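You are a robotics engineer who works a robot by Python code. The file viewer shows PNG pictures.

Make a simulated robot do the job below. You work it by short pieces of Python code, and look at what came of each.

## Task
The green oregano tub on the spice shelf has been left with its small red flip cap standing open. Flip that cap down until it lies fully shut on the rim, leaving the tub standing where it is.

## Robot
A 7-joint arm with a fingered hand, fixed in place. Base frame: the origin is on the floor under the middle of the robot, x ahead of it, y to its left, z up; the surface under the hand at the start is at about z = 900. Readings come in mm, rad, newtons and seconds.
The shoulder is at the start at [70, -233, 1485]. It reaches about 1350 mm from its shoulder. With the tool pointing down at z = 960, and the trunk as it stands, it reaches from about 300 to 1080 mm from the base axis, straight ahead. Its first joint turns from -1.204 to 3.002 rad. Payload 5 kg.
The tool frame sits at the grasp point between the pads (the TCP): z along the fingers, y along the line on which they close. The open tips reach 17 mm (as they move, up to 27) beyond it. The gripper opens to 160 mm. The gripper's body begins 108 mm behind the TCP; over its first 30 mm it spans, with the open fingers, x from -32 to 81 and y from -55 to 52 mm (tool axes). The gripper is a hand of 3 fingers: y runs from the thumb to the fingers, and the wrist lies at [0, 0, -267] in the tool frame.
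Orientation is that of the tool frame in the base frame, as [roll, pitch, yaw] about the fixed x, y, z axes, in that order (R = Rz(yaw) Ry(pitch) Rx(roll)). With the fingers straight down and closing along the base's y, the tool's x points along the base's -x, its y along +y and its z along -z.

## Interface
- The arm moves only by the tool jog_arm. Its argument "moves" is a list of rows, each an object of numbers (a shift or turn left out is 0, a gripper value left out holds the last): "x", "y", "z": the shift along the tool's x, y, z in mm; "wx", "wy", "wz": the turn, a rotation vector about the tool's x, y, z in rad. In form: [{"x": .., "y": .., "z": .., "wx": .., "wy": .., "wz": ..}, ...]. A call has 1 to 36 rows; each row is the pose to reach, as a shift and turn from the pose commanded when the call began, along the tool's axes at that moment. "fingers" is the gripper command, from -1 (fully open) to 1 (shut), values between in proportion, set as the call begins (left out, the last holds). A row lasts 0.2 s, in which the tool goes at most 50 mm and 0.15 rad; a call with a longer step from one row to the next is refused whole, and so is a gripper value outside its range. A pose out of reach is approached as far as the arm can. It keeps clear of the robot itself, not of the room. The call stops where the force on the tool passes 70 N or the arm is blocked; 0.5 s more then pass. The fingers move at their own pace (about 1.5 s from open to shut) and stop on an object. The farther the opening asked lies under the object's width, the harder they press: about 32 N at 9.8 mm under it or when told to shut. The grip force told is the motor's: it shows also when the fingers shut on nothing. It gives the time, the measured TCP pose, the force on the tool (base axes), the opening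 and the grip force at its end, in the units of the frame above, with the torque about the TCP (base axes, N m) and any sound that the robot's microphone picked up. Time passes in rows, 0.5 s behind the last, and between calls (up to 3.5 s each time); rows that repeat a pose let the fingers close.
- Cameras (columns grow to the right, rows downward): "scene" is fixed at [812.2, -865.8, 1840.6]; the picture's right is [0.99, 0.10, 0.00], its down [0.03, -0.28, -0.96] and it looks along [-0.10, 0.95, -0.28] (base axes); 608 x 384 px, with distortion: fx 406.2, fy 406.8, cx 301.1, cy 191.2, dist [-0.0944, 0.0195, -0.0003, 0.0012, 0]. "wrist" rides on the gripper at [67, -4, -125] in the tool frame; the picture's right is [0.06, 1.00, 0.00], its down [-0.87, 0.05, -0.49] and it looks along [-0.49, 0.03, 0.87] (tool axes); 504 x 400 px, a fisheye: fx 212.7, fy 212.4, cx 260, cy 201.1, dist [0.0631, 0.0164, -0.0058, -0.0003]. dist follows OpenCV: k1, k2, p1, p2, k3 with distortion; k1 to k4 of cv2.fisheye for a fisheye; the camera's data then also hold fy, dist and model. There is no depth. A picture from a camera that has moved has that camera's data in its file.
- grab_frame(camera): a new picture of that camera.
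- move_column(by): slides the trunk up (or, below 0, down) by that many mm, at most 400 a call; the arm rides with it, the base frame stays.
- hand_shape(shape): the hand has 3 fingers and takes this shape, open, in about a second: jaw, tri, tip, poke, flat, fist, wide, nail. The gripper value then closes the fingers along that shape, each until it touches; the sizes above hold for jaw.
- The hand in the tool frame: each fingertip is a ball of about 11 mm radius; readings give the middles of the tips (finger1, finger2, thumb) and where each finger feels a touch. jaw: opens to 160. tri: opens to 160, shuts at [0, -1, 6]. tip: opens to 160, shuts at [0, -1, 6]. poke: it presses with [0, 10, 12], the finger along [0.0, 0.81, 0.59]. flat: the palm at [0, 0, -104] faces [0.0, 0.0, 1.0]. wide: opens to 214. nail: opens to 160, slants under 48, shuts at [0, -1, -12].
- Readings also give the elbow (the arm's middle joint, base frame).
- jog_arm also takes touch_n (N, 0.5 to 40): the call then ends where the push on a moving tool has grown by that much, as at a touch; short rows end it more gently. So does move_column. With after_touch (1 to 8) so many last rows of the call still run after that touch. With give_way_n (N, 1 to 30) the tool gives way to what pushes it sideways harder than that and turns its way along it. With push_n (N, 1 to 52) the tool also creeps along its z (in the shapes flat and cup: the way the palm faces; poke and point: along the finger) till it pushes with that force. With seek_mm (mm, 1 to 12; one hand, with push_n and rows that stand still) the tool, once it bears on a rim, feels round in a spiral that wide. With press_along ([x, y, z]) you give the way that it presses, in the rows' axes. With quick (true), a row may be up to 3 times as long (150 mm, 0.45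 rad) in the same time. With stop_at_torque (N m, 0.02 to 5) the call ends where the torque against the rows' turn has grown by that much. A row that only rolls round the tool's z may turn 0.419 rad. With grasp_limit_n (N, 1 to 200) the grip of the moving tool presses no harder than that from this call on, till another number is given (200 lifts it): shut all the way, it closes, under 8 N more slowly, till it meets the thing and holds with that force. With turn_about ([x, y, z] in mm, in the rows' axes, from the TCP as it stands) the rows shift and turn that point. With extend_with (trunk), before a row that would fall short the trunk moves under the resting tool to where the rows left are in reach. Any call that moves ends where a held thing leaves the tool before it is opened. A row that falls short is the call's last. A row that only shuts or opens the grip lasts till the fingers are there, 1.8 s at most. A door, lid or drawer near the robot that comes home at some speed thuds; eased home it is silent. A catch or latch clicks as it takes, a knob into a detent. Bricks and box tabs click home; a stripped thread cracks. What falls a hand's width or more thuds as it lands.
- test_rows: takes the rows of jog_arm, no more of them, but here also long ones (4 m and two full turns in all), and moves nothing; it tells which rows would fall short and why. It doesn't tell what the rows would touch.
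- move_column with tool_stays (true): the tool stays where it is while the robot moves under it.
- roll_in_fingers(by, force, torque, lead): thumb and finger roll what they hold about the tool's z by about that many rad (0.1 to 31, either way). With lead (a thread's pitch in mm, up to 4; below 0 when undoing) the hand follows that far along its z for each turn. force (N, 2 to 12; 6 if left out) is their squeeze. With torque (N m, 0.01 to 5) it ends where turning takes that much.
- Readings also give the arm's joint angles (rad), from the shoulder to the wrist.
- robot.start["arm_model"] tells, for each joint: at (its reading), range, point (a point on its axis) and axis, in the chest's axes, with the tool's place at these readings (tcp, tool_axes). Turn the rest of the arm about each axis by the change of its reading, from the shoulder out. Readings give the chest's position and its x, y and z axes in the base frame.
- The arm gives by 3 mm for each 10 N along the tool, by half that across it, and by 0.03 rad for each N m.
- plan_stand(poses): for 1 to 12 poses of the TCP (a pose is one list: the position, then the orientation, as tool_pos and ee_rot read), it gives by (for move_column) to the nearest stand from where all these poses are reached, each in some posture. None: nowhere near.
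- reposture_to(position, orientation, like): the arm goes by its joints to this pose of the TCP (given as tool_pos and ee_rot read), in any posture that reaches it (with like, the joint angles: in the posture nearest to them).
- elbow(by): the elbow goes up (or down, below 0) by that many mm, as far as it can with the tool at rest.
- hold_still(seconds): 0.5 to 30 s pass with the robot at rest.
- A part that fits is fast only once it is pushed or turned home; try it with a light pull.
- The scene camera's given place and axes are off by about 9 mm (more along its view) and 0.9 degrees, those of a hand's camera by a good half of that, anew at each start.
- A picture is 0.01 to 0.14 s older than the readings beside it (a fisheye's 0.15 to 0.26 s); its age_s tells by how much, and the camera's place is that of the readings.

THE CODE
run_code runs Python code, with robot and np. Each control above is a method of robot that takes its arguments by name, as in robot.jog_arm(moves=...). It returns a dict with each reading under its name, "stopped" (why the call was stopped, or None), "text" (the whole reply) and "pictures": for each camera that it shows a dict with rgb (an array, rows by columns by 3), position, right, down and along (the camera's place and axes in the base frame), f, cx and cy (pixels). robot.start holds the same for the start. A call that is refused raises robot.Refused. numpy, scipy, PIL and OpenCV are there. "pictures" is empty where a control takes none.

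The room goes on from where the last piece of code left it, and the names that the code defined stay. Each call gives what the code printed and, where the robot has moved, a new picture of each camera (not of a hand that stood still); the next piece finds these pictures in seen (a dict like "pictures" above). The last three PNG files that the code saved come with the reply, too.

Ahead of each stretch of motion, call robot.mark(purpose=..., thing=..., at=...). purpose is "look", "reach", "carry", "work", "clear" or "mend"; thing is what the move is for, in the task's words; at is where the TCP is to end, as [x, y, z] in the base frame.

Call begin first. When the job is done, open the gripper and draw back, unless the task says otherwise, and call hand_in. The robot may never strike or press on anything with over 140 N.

Request:
begin()

```text
The code runs in /workdir/runs/start0.
t: 0.0
tool_pos: [619.1, -344.3, 1440.6]
ee_rot: [3.139, 0.0, 3.141]
force: [0.7, 0.6, 0.4]
ft_torque: [-0.02, 0.01, -0.01]
gripper_width: 159.5
finger_force: 0.1
shape: jaw
fingertips: [[14.7, 90.2, 6.8], [-15.1, 90.3, 7.7], [0.3, -91.9, 5.4]]
joint angles: [-0.379, 2.412, 0.627, 2.068, -1.21, 0.689, 1.056]
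elbow: [258.9, -591.6, 1874.3]
trunk travel left (down, up): [-875.0, 65.0]
chest position: [4.9, -5.3, 1485.3]
chest axes: [[1.0, 0.0, -0.0031], [0.0, 1.0, 0.0045], [0.0031, -0.0045, 1.0]]
at 0 s; pictures: scene, wrist
```

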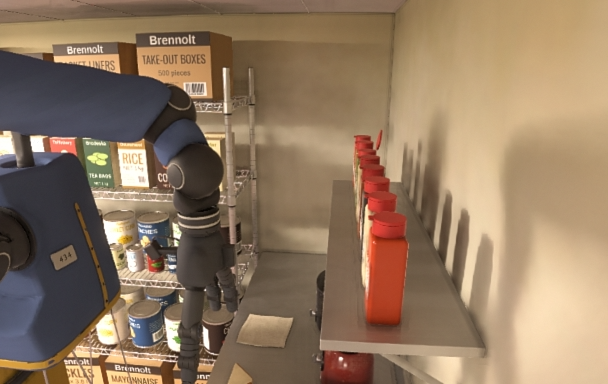

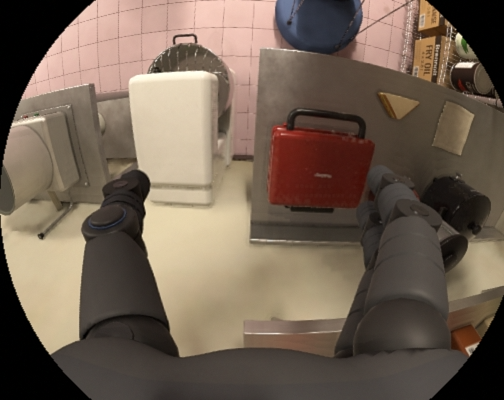

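```python
from PIL import Image
import cv2
s=robot.start
for k,v in s.items():
    if k not in('pictures',): print(k,v)
for c,p in s['pictures'].items():
    print(c,{k:v for k,v in p.items() if k!='rgb'})
im=s['pictures']['scene']['rgb']
Image.fromarray(im).resize((1824,1152),Image.LANCZOS).save('a.png')
Image.fromarray(im[110:260,325:435]).resize((880,1200),Image.BICUBIC).save('b.png')
```

```text
stopped None
text t: 0.0
tool_pos: [619.1, -344.3, 1440.6]
ee_rot: [3.139, 0.0, 3.141]
force: [0.7, 0.6, 0.4]
ft_torque: [-0.02, 0.01, -0.01]
gripper_width: 159.5
finger_force: 0.1
shape: jaw
fingertips: [[14.7, 90.2, 6.8], [-15.1, 90.3, 7.7], [0.3, -91.9, 5.4]]
joint angles: [-0.379, 2.412, 0.627, 2.068, -1.21, 0.689, 1.056]
elbow: [258.9, -591.6, 1874.3]
trunk travel left (down, up): [-875.0, 65.0]
chest position: [4.9, -5.3, 1485.3]
chest axes: [[1.0, 0.0, -0.0031], [0.0, 1.0, 0.0045], [0.0031, -0.0045, 1.0]]
t 0.0
tool_pos [619.1, -344.3, 1440.6]
ee_rot [3.139, 0.0, 3.141]
force [0.7, 0.6, 0.4]
ft_torque [-0.02, 0.01, -0.01]
gripper_width 159.5
finger_force 0.1
shape jaw
fingertips [[14.7, 90.2, 6.8], [-15.1, 90.3, 7.7], [0.3, -91.9, 5.4]]
joint angles [-0.379, 2.412, 0.627, 2.068, -1.21, 0.689, 1.056]
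elbow [258.9, -591.6, 1874.3]
trunk travel left (down, up) [-875.0, 65.0]
chest position [4.9, -5.3, 1485.3]
chest axes [[1.0, 0.0, -0.0031], [0.0, 1.0, 0.0045], [0.0031, -0.0045, 1.0]]
arm_model {'at': [-0.37891, 2.41135, 0.62675, 2.06787, -1.20882, 0.68941, 1.05627], 'range': [[-1.15192, 2.96706], [-0.40143, 2.56563], [-2.56563, 2.56563], [0.03491, 2.51327], [-1.46608, 1.46608], [-2.00713, 2.00713], [-3.00197, 3.00197]], 'point': [[65.3, -138.6, 1.4], [65.3, -226.6, 1.8], [111.4, -338.4, 119.0], [252.7, -583.0, 395.1], [557.0, -299.8, 302.7], [609.6, -329.9, 230.5], [609.9, -330.3, 175.5]], 'axis': [[0.0, -1.0, 0.0045], [-0.9302, 0.0016, 0.367], [0.2734, -0.6639, 0.696], [-0.3473, 0.6066, 0.7151], [0.668, -0.3751, 0.6427], [0.4925, 0.8703, -0.004], [0.0055, -0.0077, -1.0]], 'slides': [False, False, False, False, False, False, False], 'tcp': [611.1, -331.9, -36.2], 'tool_axes': [[-1.0, 0.0003, -0.0055], [0.0004, 1.0, -0.0077], [0.0055, -0.0077, -1.0]]}
scene {'position': array([ 812.2, -865.8, 1840.6]), 'right': array([0.9947, 0.1024, 0.    ]), 'down': array([ 0.0287, -0.2786, -0.96  ]), 'along': array([-0.0983,  0.9549, -0.2801]), 'f': 406.2, 'cx': 301.1, 'cy': 191.2, 'fy': 406.8, 'dist': array([-0.0944,  0.0195, -0.0003,  0.0012,  0.    ]), 'model': 'radial', 'age_s': 0.038}
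wrist {'position': array([ 552.4, -350.1, 1564.4]), 'right': array([-6.29e-02,  9.98e-01,  5.00e-04]), 'down': array([0.8693, 0.0546, 0.4912]), 'along': array([ 0.4902,  0.0314, -0.8711]), 'f': 212.7, 'cx': 260.0, 'cy': 201.1, 'fy': 212.4, 'dist': array([ 0.0631,  0.0164, -0.0058, -0.0003]), 'model': 'fisheye', 'age_s': 0.17}
at 0 s; pictures: a.png, b.png
```

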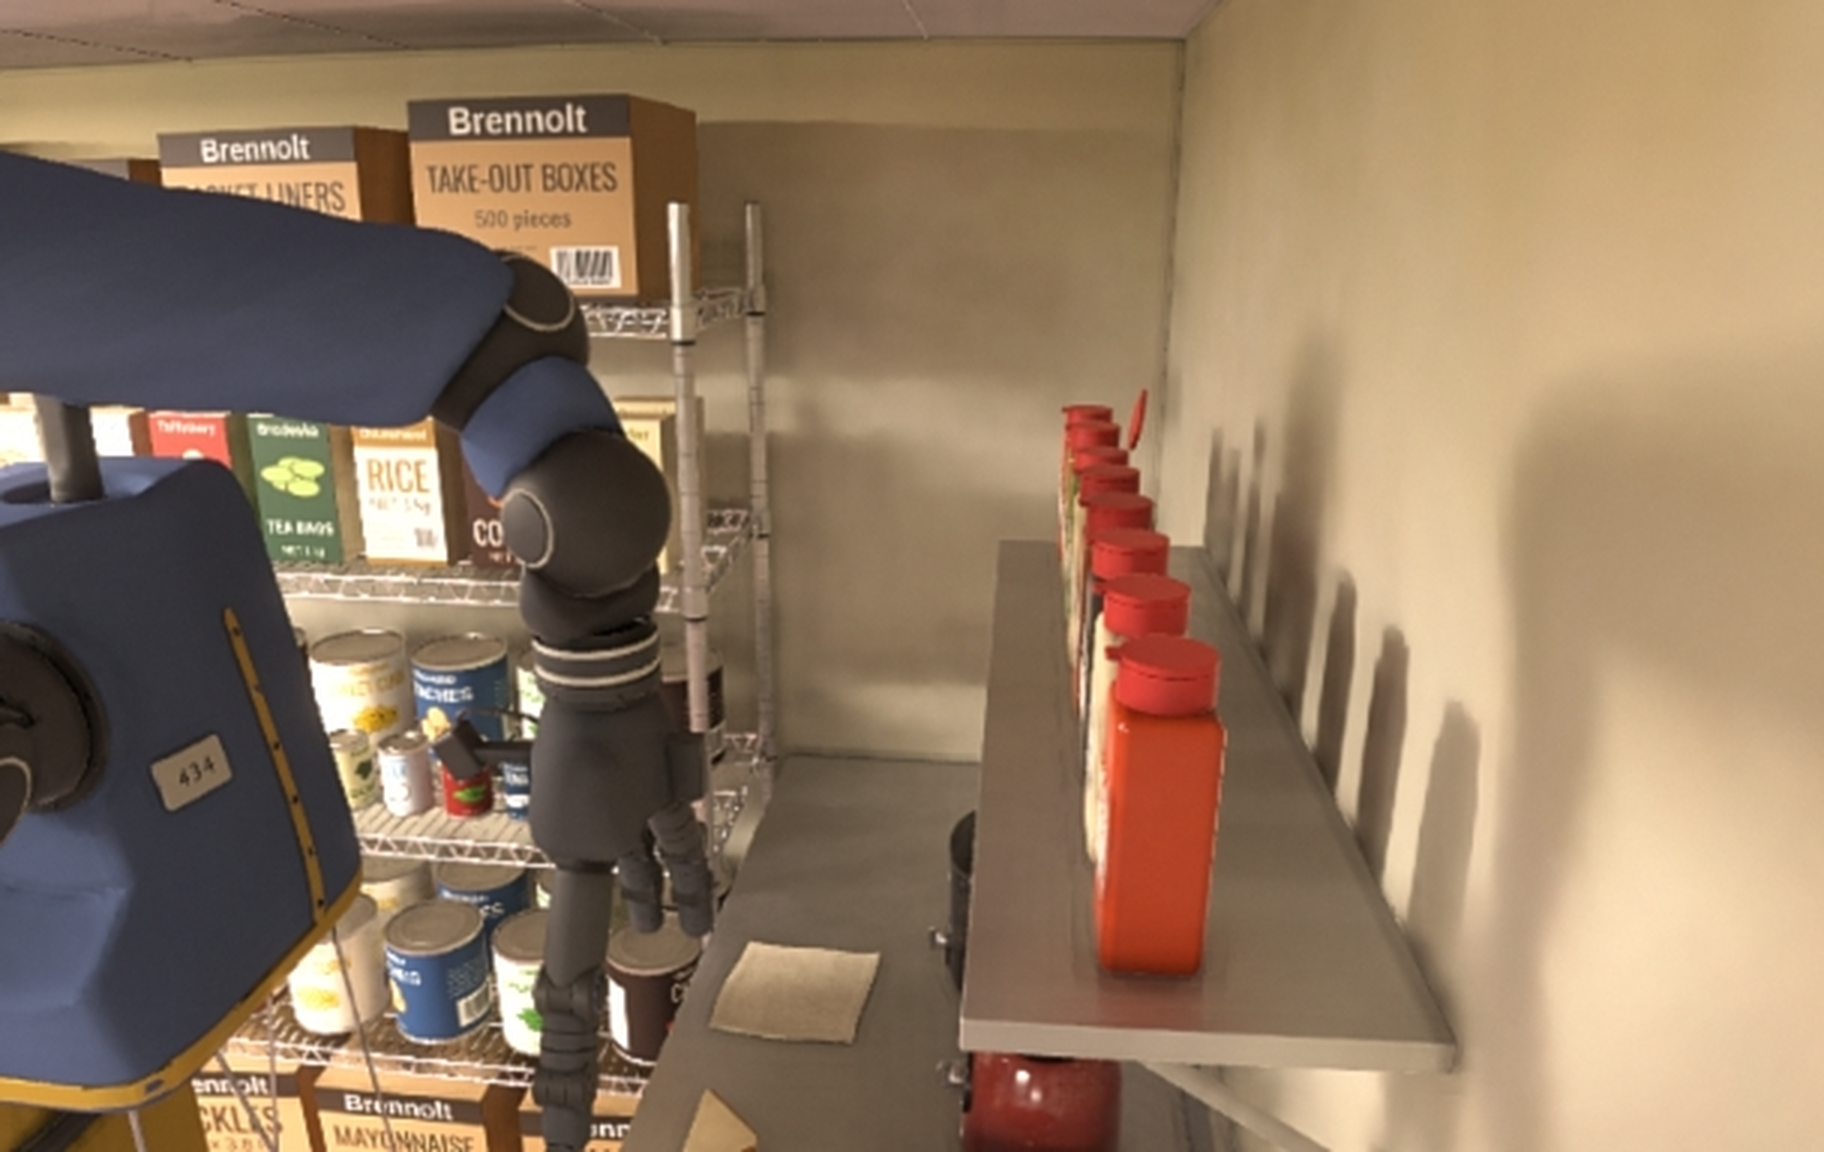

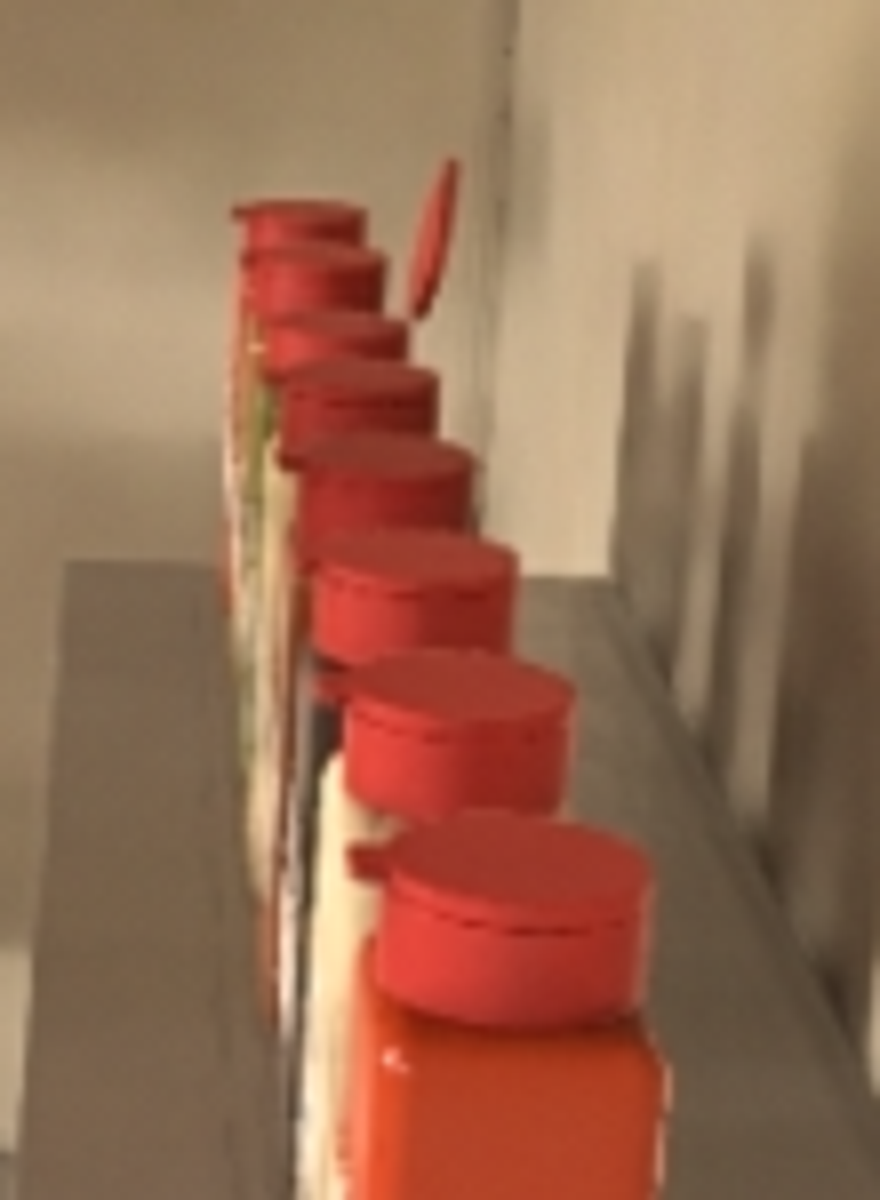

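```python
from scipy.spatial.transform import Rotation as Rot
def ray(p,u,v):
    K=np.array([[p['f'],0,p['cx']],[0,p['fy'],p['cy']],[0,0,1.]])
    pt=np.array([[[u,v]]],float)
    if p['model']=='fisheye':
        xd=(u-p['cx'])/p['f']; yd=(v-p['cy'])/p['fy']; td=np.hypot(xd,yd); k=p['dist']; t=td
        for i in range(30):
            f=t*(1+k[0]*t**2+k[1]*t**4+k[2]*t**6+k[3]*t**8)-td
            t-=f/(1+3*k[0]*t**2+5*k[1]*t**4+7*k[2]*t**6+9*k[3]*t**8)
        c=np.array([np.sin(t)*xd/max(td,1e-9),np.sin(t)*yd/max(td,1e-9),np.cos(t)])
    else:
        n=cv2.undistortPoints(pt,K,np.array(p['dist']))[0,0]; c=np.array([n[0],n[1],1])
    d=c[0]*p['right']+c[1]*p['down']+c[2]*p['along']
    return np.array(p['position']),d/np.linalg.norm(d)
def proj(p,X):
    d=np.array(X,float)-p['position']; c=np.array([d@p['right'],d@p['down'],d@p['along']]); k=p['dist']
    if p['model']=='fisheye':
        r=np.hypot(c[0],c[1]); t=np.arctan2(r,c[2]); td=t*(1+k[0]*t**2+k[1]*t**4+k[2]*t**6+k[3]*t**8)
        return np.array([p['cx']+p['f']*td*c[0]/r,p['cy']+p['fy']*td*c[1]/r])
    x,y=c[0]/c[2],c[1]/c[2]; r2=x*x+y*y; g=1+k[0]*r2+k[1]*r2**2
    return np.array([p['cx']+p['f']*(x*g+2*k[2]*x*y+k[3]*(r2+2*x*x)),p['cy']+p['fy']*(y*g+k[2]*(r2+2*y*y)+2*k[3]*x*y)])
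def tri(rs):
    A=np.zeros((3,3));b=np.zeros(3)
    for o,d in rs:
        M=np.eye(3)-np.outer(d,d);A+=M;b+=M@o
    X=np.linalg.solve(A,b)
    return X,[np.linalg.norm(np.cross(X-o,d)) for o,d in rs]
def hit(r,ax,val):
    o,d=r; return o+d*(val-o[ax])/d[ax]
S0=s['pictures']['scene'];W0=s['pictures']['wrist']
Image.fromarray(W0['rgb'][270:400,220:504]).resize((284*6,130*6),Image.BICUBIC).save('a.png')
Image.fromarray(S0['rgb'][280:384,300:500]).resize((1600,832),Image.BICUBIC).save('b.png')
print(tri([ray(S0,320.3,339.6),ray(W0,244,334)]))
print(tri([ray(S0,320.3,349),ray(W0,244,320)]))
```

```text
(array([ 786.7670962 , -351.27930548, 1455.52900205]), [np.float64(3.284405548943544), np.float64(3.2844055489434623)])
(array([ 786.60819045, -351.74368362, 1438.12317697]), [np.float64(3.969919728717817), np.float64(3.9699197287180468)])
at 0 s; pictures: a.png, b.png
```

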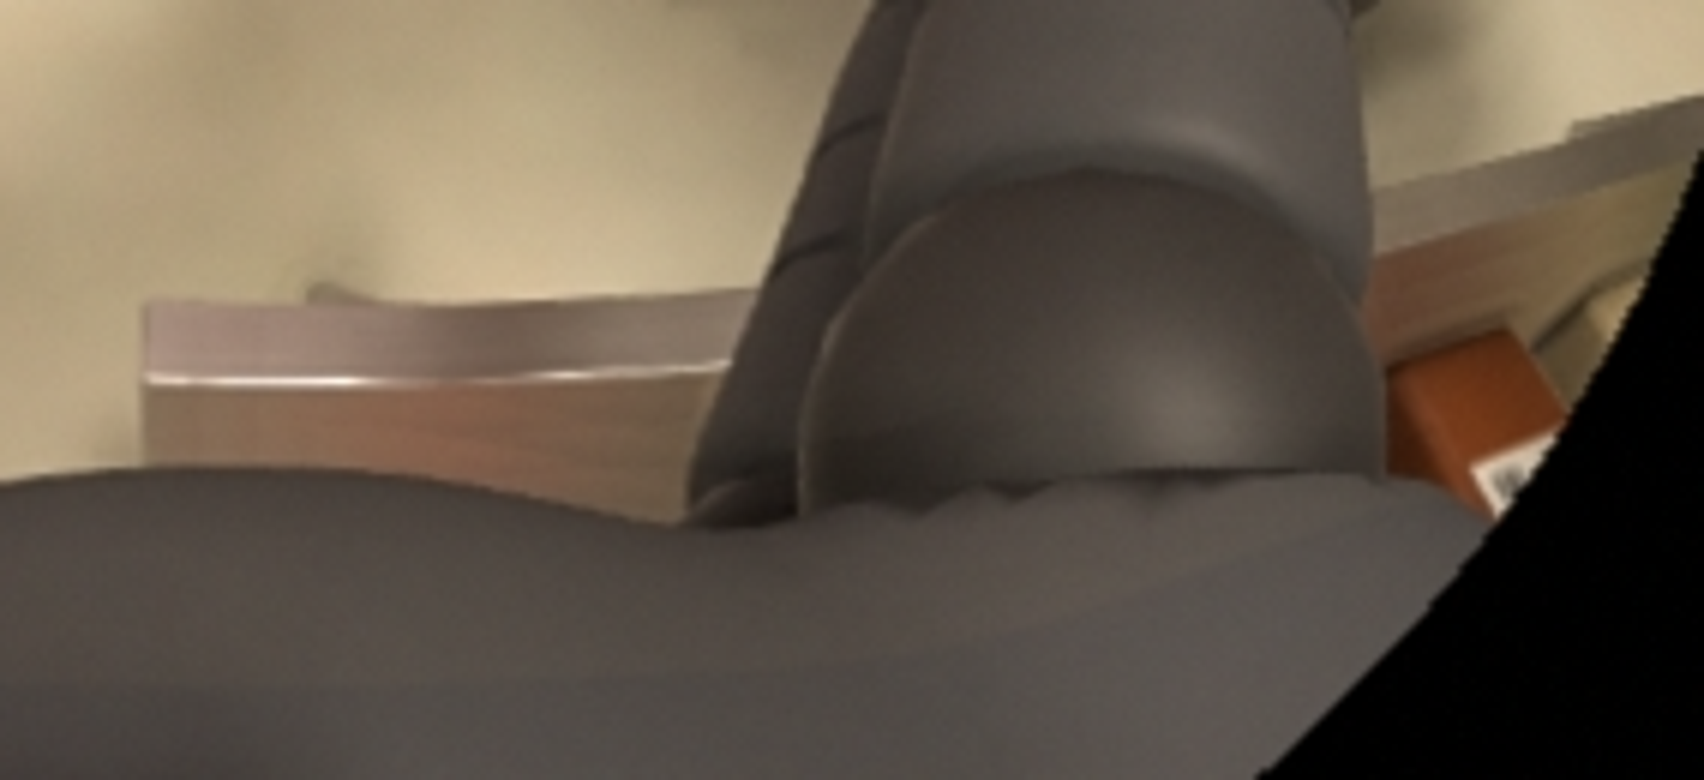

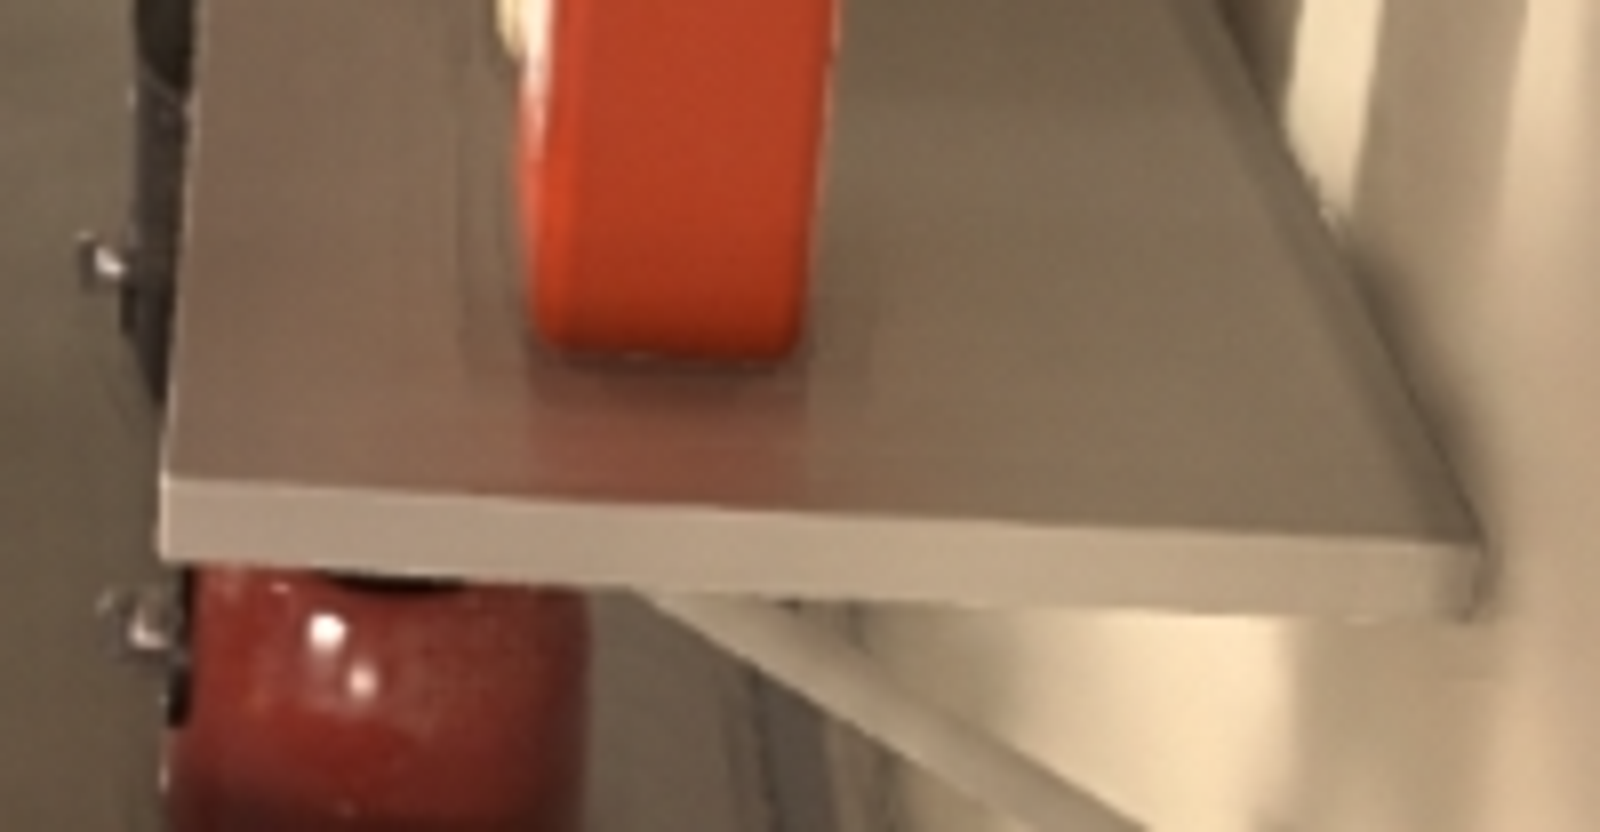

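```python
zs=1455
for n,uv in dict(nr=(485,347.5),fl=(333,180),fr=(401,182),tubL=(367,323.5),tubR=(400,324.5)).items():
    print(n,hit(ray(S0,*uv),2,zs))
def B(u,v): return (325+u/8-.5,110+v/8-.5)
# near cap centre above the tub centre
for y in (-275,-265,-255): print(y,hit(ray(S0,*B(517,862)),1,y),hit(ray(S0,*B(382,862)),1,y),hit(ray(S0,*B(652,862)),1,y))
caps=[(517,862,270),(461,690,232),(415,558,205),(387,456,178),(360,380,158),(338,327,142),(316,252,135),(305,210,124)]
for u,v,w in caps:
    print(hit(ray(S0,*B(u,v)),2,1648), np.linalg.norm(hit(ray(S0,*B(u-w/2,v)),2,1648)-hit(ray(S0,*B(u+w/2,v)),2,1648)))
```

```text
nr [1032.51325252 -345.51307873 1455.        ]
fl [ 780.35716414  609.68292613 1455.        ]
fr [1031.45892383  606.96499079 1455.        ]
tubL [ 860.29171397 -296.68787299 1455.        ]
tubR [ 913.15359953 -295.06137561 1455.        ]
-275 [ 886.09223078 -275.         1630.05290896] [ 860.60227063 -275.         1629.16941198] [ 911.47738766 -275.         1630.91861826]
-265 [ 887.34294559 -265.         1626.48914642] [ 861.42153722 -265.         1625.59069519] [ 913.15777675 -265.         1627.36950888]
-255 [ 888.5936604  -255.         1622.92538388] [ 862.24080382 -255.         1622.0119784 ] [ 914.83816585 -255.         1623.82039951]
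[ 879.79363703 -325.35995194 1648.        ] 47.31197247290529
[ 879.1017627  -222.04965068 1648.        ] 47.72408671824271
[ 877.72294319 -114.66169651 1648.        ] 48.687519275724135
[ 878.38627189   -5.57273869 1648.        ] 48.03924807360304
[ 877.20228983   97.03544854 1648.        ] 47.462917854300606
[ 875.19055579  183.40320698 1648.        ] 46.30812137405761
[ 875.0593759  334.8686145 1648.       ] 50.12577859346328
[ 875.50677052  439.62288013 1648.        ] 49.92297031129255
at 0 s; pictures: none, as the robot has not moved
```

```python
def Rof(r): return Rot.from_euler('xyz',r['ee_rot']).as_matrix()
def Rtool(tilt,yaw=0):
    t=np.radians(tilt)
    z=np.array([np.sin(t),0,-np.cos(t)]); y=np.array([-np.cos(t),0,-np.sin(t)]); x=np.cross(y,z)
    return Rot.from_euler('z',yaw,degrees=True).as_matrix()@np.c_[x,y,z]
def row(P0,R0,P,R):
    d=R0.T@(np.array(P,float)-P0); w=Rot.from_matrix(R0.T@R).as_rotvec()
    return dict(x=float(d[0]),y=float(d[1]),z=float(d[2]),wx=float(w[0]),wy=float(w[1]),wz=float(w[2]))
P0=np.array(s['tool_pos']);R0=Rof(s)
for tilt,yaw in((30,0),(35,0),(35,15),(40,10)):
    R=Rtool(tilt,yaw)
    pts=[(790,310,1740),(945,320,1720),(945,320,1660),(870,320,1630)]
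    print(tilt,yaw,robot.test_rows(moves=[row(P0,R0,p,R) for p in pts])['text'])
print(hit(ray(S0,395,13),0,1032))
for n,uv in dict(hinge=B(412,322),top=B(453,158),rimL=B(266,327),rimR=B(408,327)).items(): print(n,hit(ray(S0,*uv),1,320))
```

```text
30 0 would fall short: row 1, 2, 3, 4 (row 1: joint 2, 5 at its end (1 is at the shoulder); short by 555.0 mm and 1.222 rad; the last pose is in reach with the trunk moved by 50.0 mm; with extend_with the robot looks for a place from which the rows are in reach)
fingertips at the last pose, as now bent (base frame): [[795.0, 306.0, 1579.0], [795.0, 336.0, 1579.0], [951.0, 322.0, 1672.0]]
35 0 would fall short: row 1, 2, 3, 4 (row 1: joint 2, 5 at its end (1 is at the shoulder); short by 556.0 mm and 1.257 rad; another posture of the arm reaches the last pose; with extend_with the robot looks for a place from which the rows are in reach)
fingertips at the last pose, as now bent (base frame): [[800.0, 306.0, 1573.0], [800.0, 336.0, 1573.0], [948.0, 322.0, 1679.0]]
35 15 would fall short: row 1, 2, 3, 4 (row 1: joint 2, 5 at its end (1 is at the shoulder); short by 541.0 mm and 1.396 rad; another posture of the arm reaches the last pose; with extend_with the robot looks for a place from which the rows are in reach)
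fingertips at the last pose, as now bent (base frame): [[806.0, 289.0, 1573.0], [798.0, 318.0, 1573.0], [945.0, 342.0, 1679.0]]
40 10 would fall short: row 1, 2, 3, 4 (row 1: joint 2, 5 at its end (1 is at the shoulder); short by 544.0 mm and 1.361 rad; another posture of the arm reaches the last pose; with extend_with the robot looks for a place from which the rows are in reach)
fingertips at the last pose, as now bent (base frame): [[808.0, 295.0, 1567.0], [803.0, 325.0, 1567.0], [942.0, 334.0, 1685.0]]
[1032.         1096.13317535 2106.9373684 ]
hinge [ 910.15888038  320.         1625.36376618]
top [ 921.98666359  320.         1685.47593249]
rimL [ 857.18749687  320.         1622.35969927]
rimR [ 908.79787512  320.         1623.48379617]
at 0 s; pictures: scene, wrist
```

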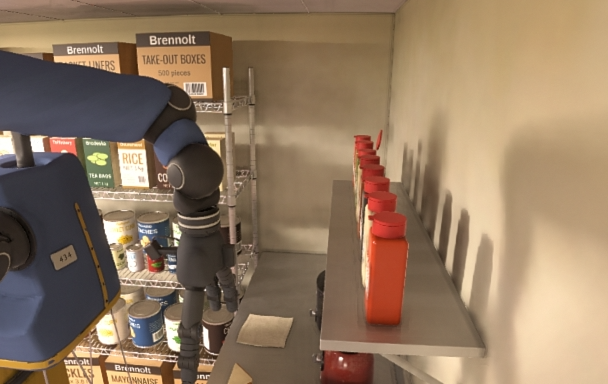

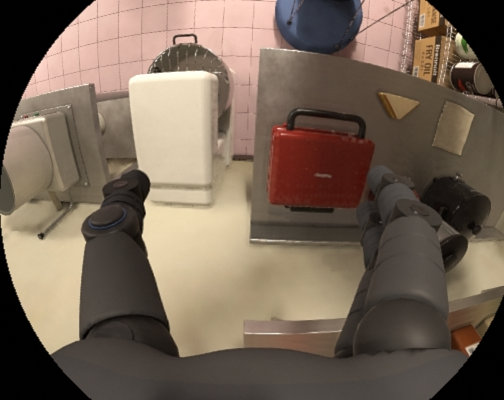

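```python
from scipy.optimize import least_squares
am=s['arm_model']; q0=np.array(am['at']); rng=np.array(am['range'])
CP=np.array(s['chest position']); CA=np.array(s['chest axes']).T
def fk(q,dz=0):
    R=np.eye(3);t=np.zeros(3);pts=[]
    for i in range(7):
        a=np.array(am['axis'][i]);a=a/np.linalg.norm(a);p=np.array(am['point'][i])
        pts.append(CP+CA@(R@p+t)+[0,0,dz])
        Ri=Rot.from_rotvec(a*(q[i]-q0[i])).as_matrix()
        t=R@(p-Ri@p)+t;R=R@Ri
    return CP+CA@(R@np.array(am['tcp'])+t)+[0,0,dz],CA@R@np.array(am['tool_axes']).T,np.array(pts)
print(fk(q0))
def ik(P,R,qi,dz=0,w=1.):
    def f(q):
        p,r,_=fk(q,dz)
        return np.r_[p-P,300*Rot.from_matrix(R.T@r).as_rotvec(),w*(q-qi),w*2*((q-rng.mean(1))/(np.diff(rng)[:,0]/2))**5]
    o=least_squares(f,np.clip(qi,rng[:,0]+.02,rng[:,1]-.02),bounds=(rng[:,0]+.01,rng[:,1]-.01))
    return o.x,np.linalg.norm(o.fun[:6])
np.set_printoptions(precision=2,suppress=True,linewidth=150)
rs=np.random.default_rng(0)
for tilt,yaw in((30,0),(40,0),(45,15),(50,20)):
  for dz in (0,50):
    R=Rtool(tilt,yaw); out=[]
    for k in range(8):
        qi=q0 if k==0 else rs.uniform(rng[:,0],rng[:,1])
        q,e=ik(np.array([935,320,1665]),R,qi,dz,.3)
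        if e<2: out.append((k,q,fk(q,dz)[2][3]))
    print(tilt,yaw,dz)
    for o in out[:4]: print('   ',*o)
```

```text
(array([ 615.88778, -337.0371 , 1445.71204]), array([[-1.00001705e+00,  3.76130000e-04,  2.40000000e-03],
       [ 3.24750000e-04,  1.00003465e+00, -3.20000000e-03],
       [-2.39865000e-03, -3.20124000e-03, -1.00005170e+00]]), array([[  70.20434, -143.9063 , 1485.87387],
       [  70.20558, -231.9081 , 1485.87787],
       [ 116.6689 , -344.2355 , 1602.43186],
       [ 258.82481, -590.07795, 1876.99313],
       [ 562.83837, -306.46215, 1784.9242 ],
       [ 615.21455, -336.23725, 1712.42569],
       [ 615.34405, -336.38975, 1657.42296]]))
30 0 0
30 0 50
40 0 0
    2 [ 2.29 -0.33 -1.84  0.75 -1.4   0.22 -0.48] [ 466.74  -17.25 1822.77]
    5 [ 2.45 -0.36 -2.19  0.88 -1.11  0.55 -0.25] [ 417.09   -4.82 1866.56]
40 0 50
45 15 0
    3 [ 2.35 -0.15 -1.89  1.08 -1.11  0.21 -0.47] [ 470.93 -111.15 1862.25]
    7 [ 1.53 -0.39 -0.68  1.1   1.05 -1.98  2.72] [ 581.65    2.97 1494.71]
45 15 50
    3 [ 2.23 -0.11 -1.75  1.14 -1.19  0.03 -0.5 ] [ 512.33 -130.71 1869.2 ]
    4 [ 2.25 -0.12 -1.8   1.15 -1.16  0.06 -0.47] [ 504.43 -128.61 1878.79]
    7 [ 2.27 -0.12 -1.83  1.16 -1.14  0.09 -0.45] [ 498.85 -126.89 1885.24]
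50 20 0
    1 [ 1.46 -0.39 -0.63  1.2   1.08 -1.9   2.62] [ 581.16    2.91 1461.34]
    2 [ 1.46 -0.39 -0.63  1.2   1.08 -1.9   2.61] [ 581.16    2.91 1461.36]
    3 [ 2.43 -0.11 -2.03  1.24 -0.87  0.2  -0.37] [ 445.47 -137.14 1894.54]
    7 [ 2.34 -0.08 -1.88  1.21 -1.01  0.1  -0.47] [ 477.7  -152.01 1865.85]
50 20 50
    1 [ 1.38 -0.37 -0.67  1.27  1.06 -1.87  2.66] [ 581.12   -6.45 1465.46]
    2 [ 2.15 -0.04 -1.63  1.24 -1.18 -0.15 -0.58] [ 541.09 -173.92 1838.74]
    3 [ 2.26 -0.05 -1.82  1.28 -1.04 -0.02 -0.48] [ 507.87 -165.85 1883.58]
    5 [ 1.4  -0.36 -0.7   1.25  1.16 -1.9   2.58] [ 583.73   -9.24 1476.42]
at 0 s; pictures: none, as the robot has not moved
```

```python
robot.mark(purpose="reach",thing="red flip cap of the oregano tub",at=[790,290,1730])
r=robot.hand_shape(shape='poke'); print(r['text'])
S=robot.grab_frame(camera='scene')['pictures']['scene']
Image.fromarray(S['rgb'][190:384,130:290]).resize((960,1164),Image.BICUBIC).save('a.png')
```

```text
t: 1.6
tool_pos: [618.7, -344.5, 1440.7]
ee_rot: [3.139, -0.001, 3.141]
force: [-0.4, -0.3, -0.6]
ft_torque: [-0.04, 0.04, -0.01]
gripper_width: 0.3
finger_force: 0.1
shape: poke
fingertips: [[14.1, 25.1, -19.4], [-14.6, 24.2, -19.4], [-0.1, 30.7, -15.5]]
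joint angles: [-0.379, 2.41, 0.627, 2.068, -1.21, 0.691, 1.054]
elbow: [257.7, -590.8, 1875.6]
trunk travel left (down, up): [-875.0, 65.0]
chest position: [4.8, -5.2, 1485.3]
chest axes: [[1.0, 0.0, -0.0031], [0.0, 1.0, 0.0045], [0.0031, -0.0045, 1.0]]
at 2 s; pictures: scene, wrist, a.png
```

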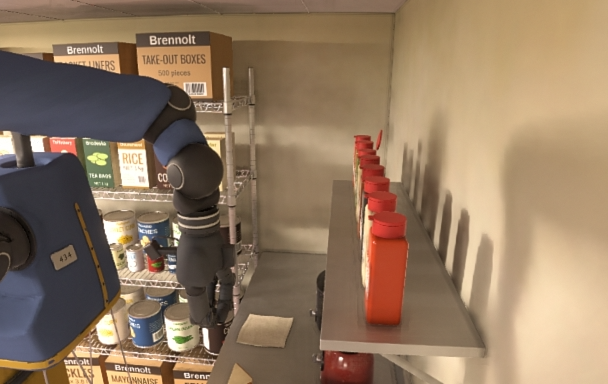

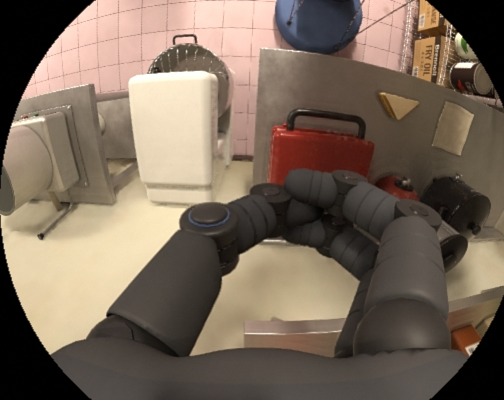

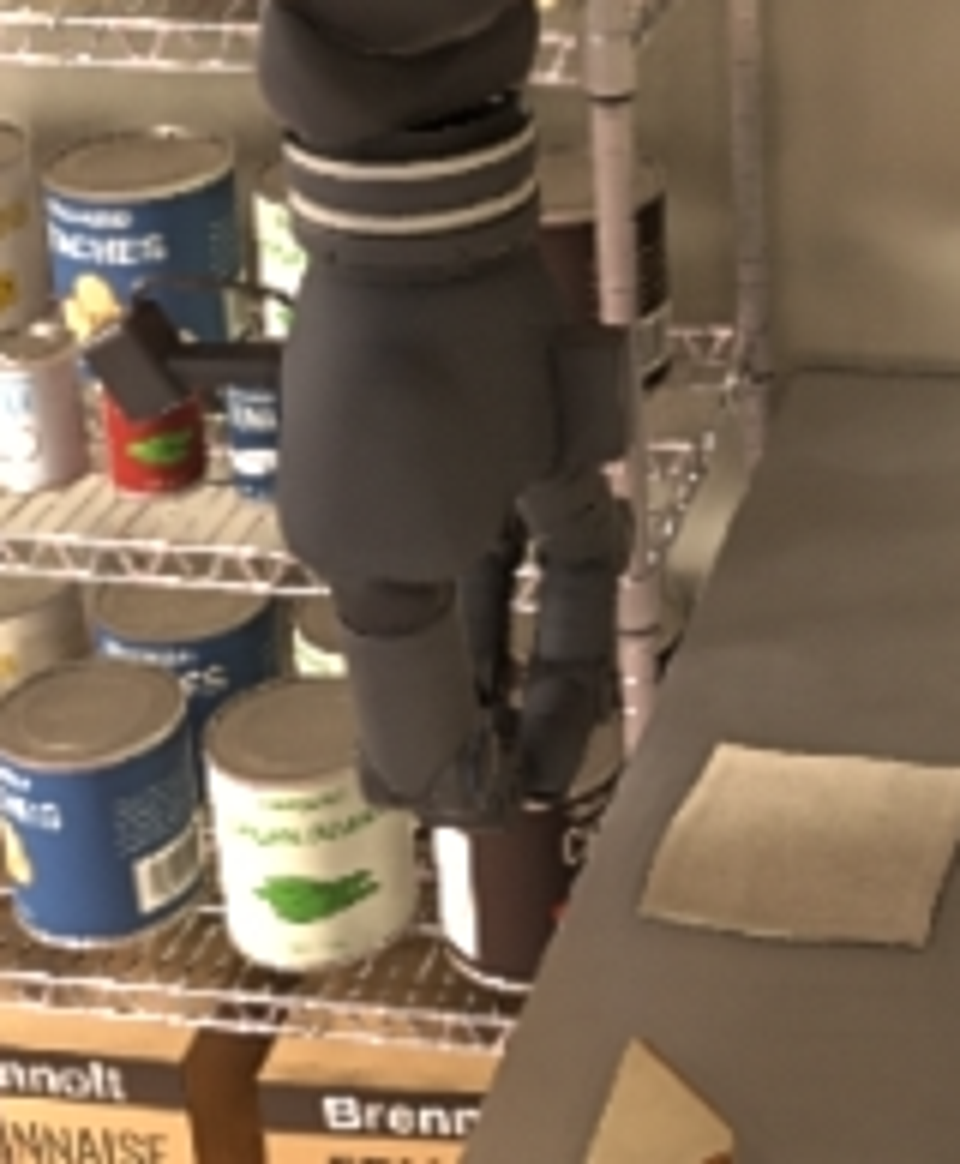

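```python
r=robot.grab_frame(camera='wrist'); print(r['text']); print(r.keys())
Image.fromarray(r['pictures']['wrist']['rgb'][130:380,100:470]).resize((1480,1000),Image.BICUBIC).save('a.png')
print(robot.test_rows(moves=[dict(x=0)])['text'])
```

```text
taken
dict_keys(['stopped', 'text', 'taken', 'pictures'])
every row is in reach
fingertips at the last pose, as now bent (base frame): [[604.0, -318.0, 1461.0], [634.0, -318.0, 1461.0], [619.0, -312.0, 1458.0]]
at 2 s; pictures: scene, wrist, a.png
```

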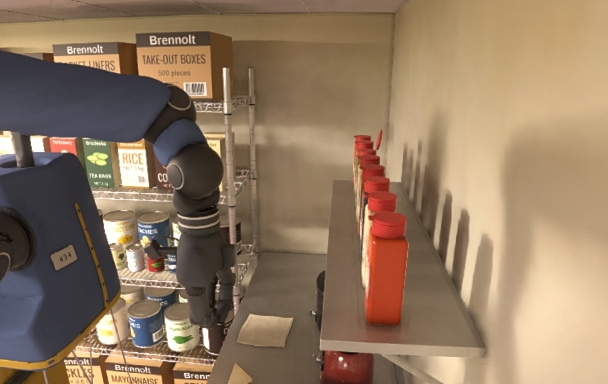

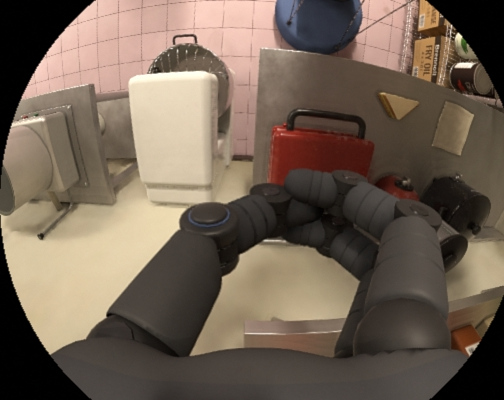

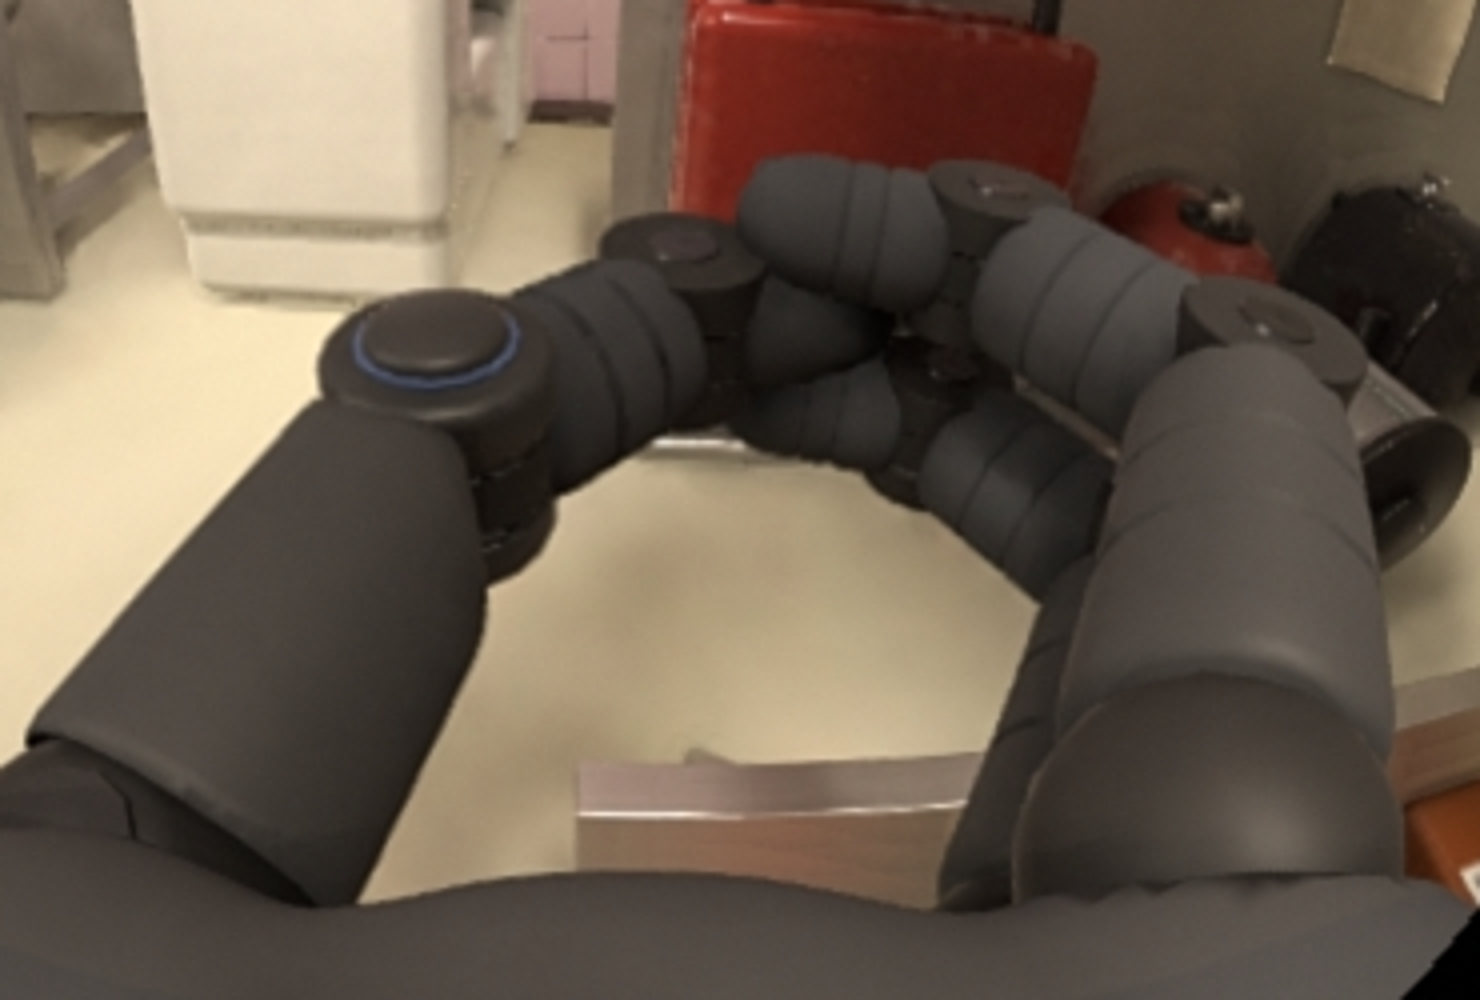

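```python
r=robot.hold_still(seconds=0.5); print(r['text'])
```

```text
t: 2.1
tool_pos: [618.7, -344.6, 1440.6]
ee_rot: [3.139, -0.001, 3.141]
force: [-0.2, 0.3, 0.4]
mean force: [-0.01, -0.11, -0.19]
ft_torque: [0.0, 0.02, 0.0]
gripper_width: 0.3
finger_force: 0.1
shape: poke
fingertips: [[15.1, 25.5, -22.1], [-15.1, 24.3, -22.1], [-0.3, 30.0, -19.2]]
joint angles: [-0.379, 2.41, 0.627, 2.068, -1.21, 0.691, 1.054]
elbow: [257.7, -590.8, 1875.6]
trunk travel left (down, up): [-875.0, 65.0]
chest position: [4.9, -5.2, 1485.3]
chest axes: [[1.0, 0.0, -0.0031], [0.0, 1.0, 0.0045], [0.0031, -0.0045, 1.0]]
at 2 s; pictures: scene, wrist
```

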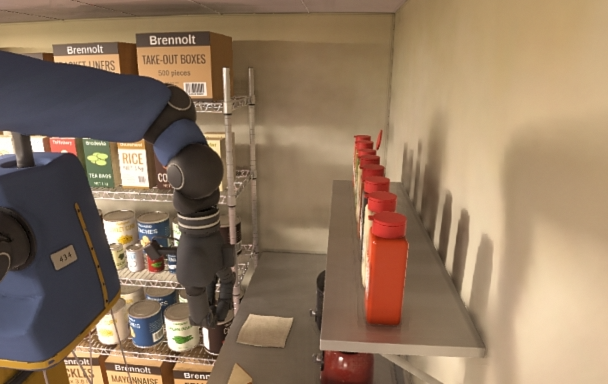

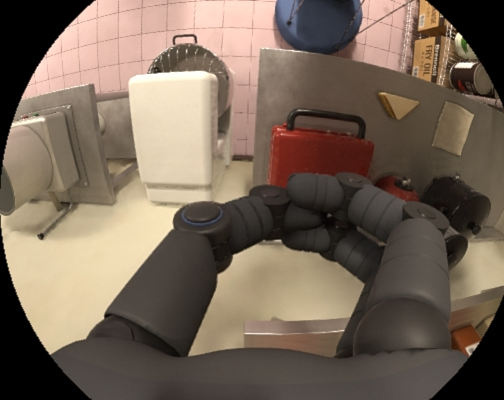

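```python
qs=np.array(r['joint angles'])
for tilt,yaw,P in((45,18,(760,265,1740)),(45,18,(700,250,1740)),(45,18,(935,320,1665)),(45,18,(870,320,1630))):
    R=Rtool(tilt,yaw)
    for qi in ([2.3,-0.1,-1.9,1.2,-1.05,0.1,-0.45],[1.9,0,-1.3,1.4,-1.2,-0.3,-0.5]):
        q,e=ik(np.array(P),R,np.array(qi),0,1)
        print(P,q,round(e,2),fk(q)[2][3],fk(q)[2][5])
R=Rtool(45,18)
q,e=ik(np.array([760,265,1740]),R,np.array([2.3,-0.1,-1.9,1.2,-1.05,0.1,-0.45]),0,1)
for t in np.linspace(0,1,11):
    p,rr,pts=fk(qs+(q-qs)*t); print(round(t,1),p,'elb',pts[3],'wr',pts[5])
```

```text
(760, 265, 1740) [ 2.57  0.04 -1.79  1.51 -1.15  0.27 -0.27] 0.01 [ 379.31 -219.59 1956.11] [ 580.68  206.67 1928.62]
(760, 265, 1740) [ 2.54  0.05 -1.73  1.5  -1.21  0.24 -0.3 ] 0.01 [ 396.01 -222.62 1944.77] [ 580.68  206.67 1928.62]
(700, 250, 1740) [ 2.63  0.09 -1.75  1.64 -1.17  0.28 -0.18] 0.01 [ 352.84 -245.82 1972.44] [ 520.69  191.67 1928.62]
(700, 250, 1740) [ 2.59  0.09 -1.7   1.64 -1.22  0.25 -0.2 ] 0.01 [ 368.21 -247.98 1963.11] [ 520.68  191.67 1928.62]
(935, 320, 1665) [ 2.33 -0.13 -1.86  1.1  -1.1   0.2  -0.52] 0.01 [ 477.95 -125.13 1858.91] [ 755.67  261.66 1853.61]
(935, 320, 1665) [ 2.28 -0.12 -1.76  1.08 -1.18  0.12 -0.58] 0.02 [ 495.8  -129.62 1839.74] [ 755.67  261.66 1853.61]
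(870, 320, 1630) [ 2.36 -0.07 -1.84  1.34 -1.09  0.13 -0.35] 0.01 [ 468.14 -155.49 1876.55] [ 690.68  261.67 1818.62]
(870, 320, 1630) [ 2.31 -0.06 -1.75  1.32 -1.17  0.06 -0.4 ] 0.01 [ 488.   -160.97 1856.32] [ 690.68  261.66 1818.62]
0.0 [ 615.26 -337.25 1445.57] elb [ 258.68 -590.66 1876.53] wr [ 615.07 -336.79 1712.29]
0.1 [ 613.96 -465.32 1492.45] elb [ 132.61 -686.6  1811.75] wr [ 560.72 -508.15 1750.26]
0.2 [ 612.35 -546.36 1486.62] elb [  63.43 -754.43 1695.07] wr [ 515.62 -634.78 1718.92]
0.3 [ 643.18 -560.68 1453.76] elb [  69.67 -789.32 1564.15] wr [ 520.8  -694.34 1649.45]
0.4 [ 709.03 -502.21 1433.84] elb [ 147.22 -788.93 1460.9 ] wr [ 583.65 -676.59 1591.98]
0.5 [ 783.53 -380.44 1454.26] elb [ 270.58 -753.61 1418.74] wr [ 675.83 -585.37 1586.69]
0.6 [ 832.01 -218.44 1513.43] elb [ 400.77 -686.27 1452.58] wr [ 751.71 -437.49 1642.68]
0.7 [ 836.75  -47.04 1586.05] elb [ 497.25 -592.07 1554.79] wr [ 775.38 -258.52 1736.54]
0.8 [ 808.67  103.14 1645.78] elb [ 529.92 -477.75 1698.13] wr [ 739.33  -76.72 1830.12]
0.9 [ 776.45  209.82 1688.83] elb [ 487.4  -350.97 1844.48] wr [ 664.15   83.47 1895.13]
1.0 [ 760.  265. 1740.] elb [ 379.31 -219.59 1956.11] wr [ 580.68  206.67 1928.62]
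at 2 s; pictures: none, as the robot has not moved
```

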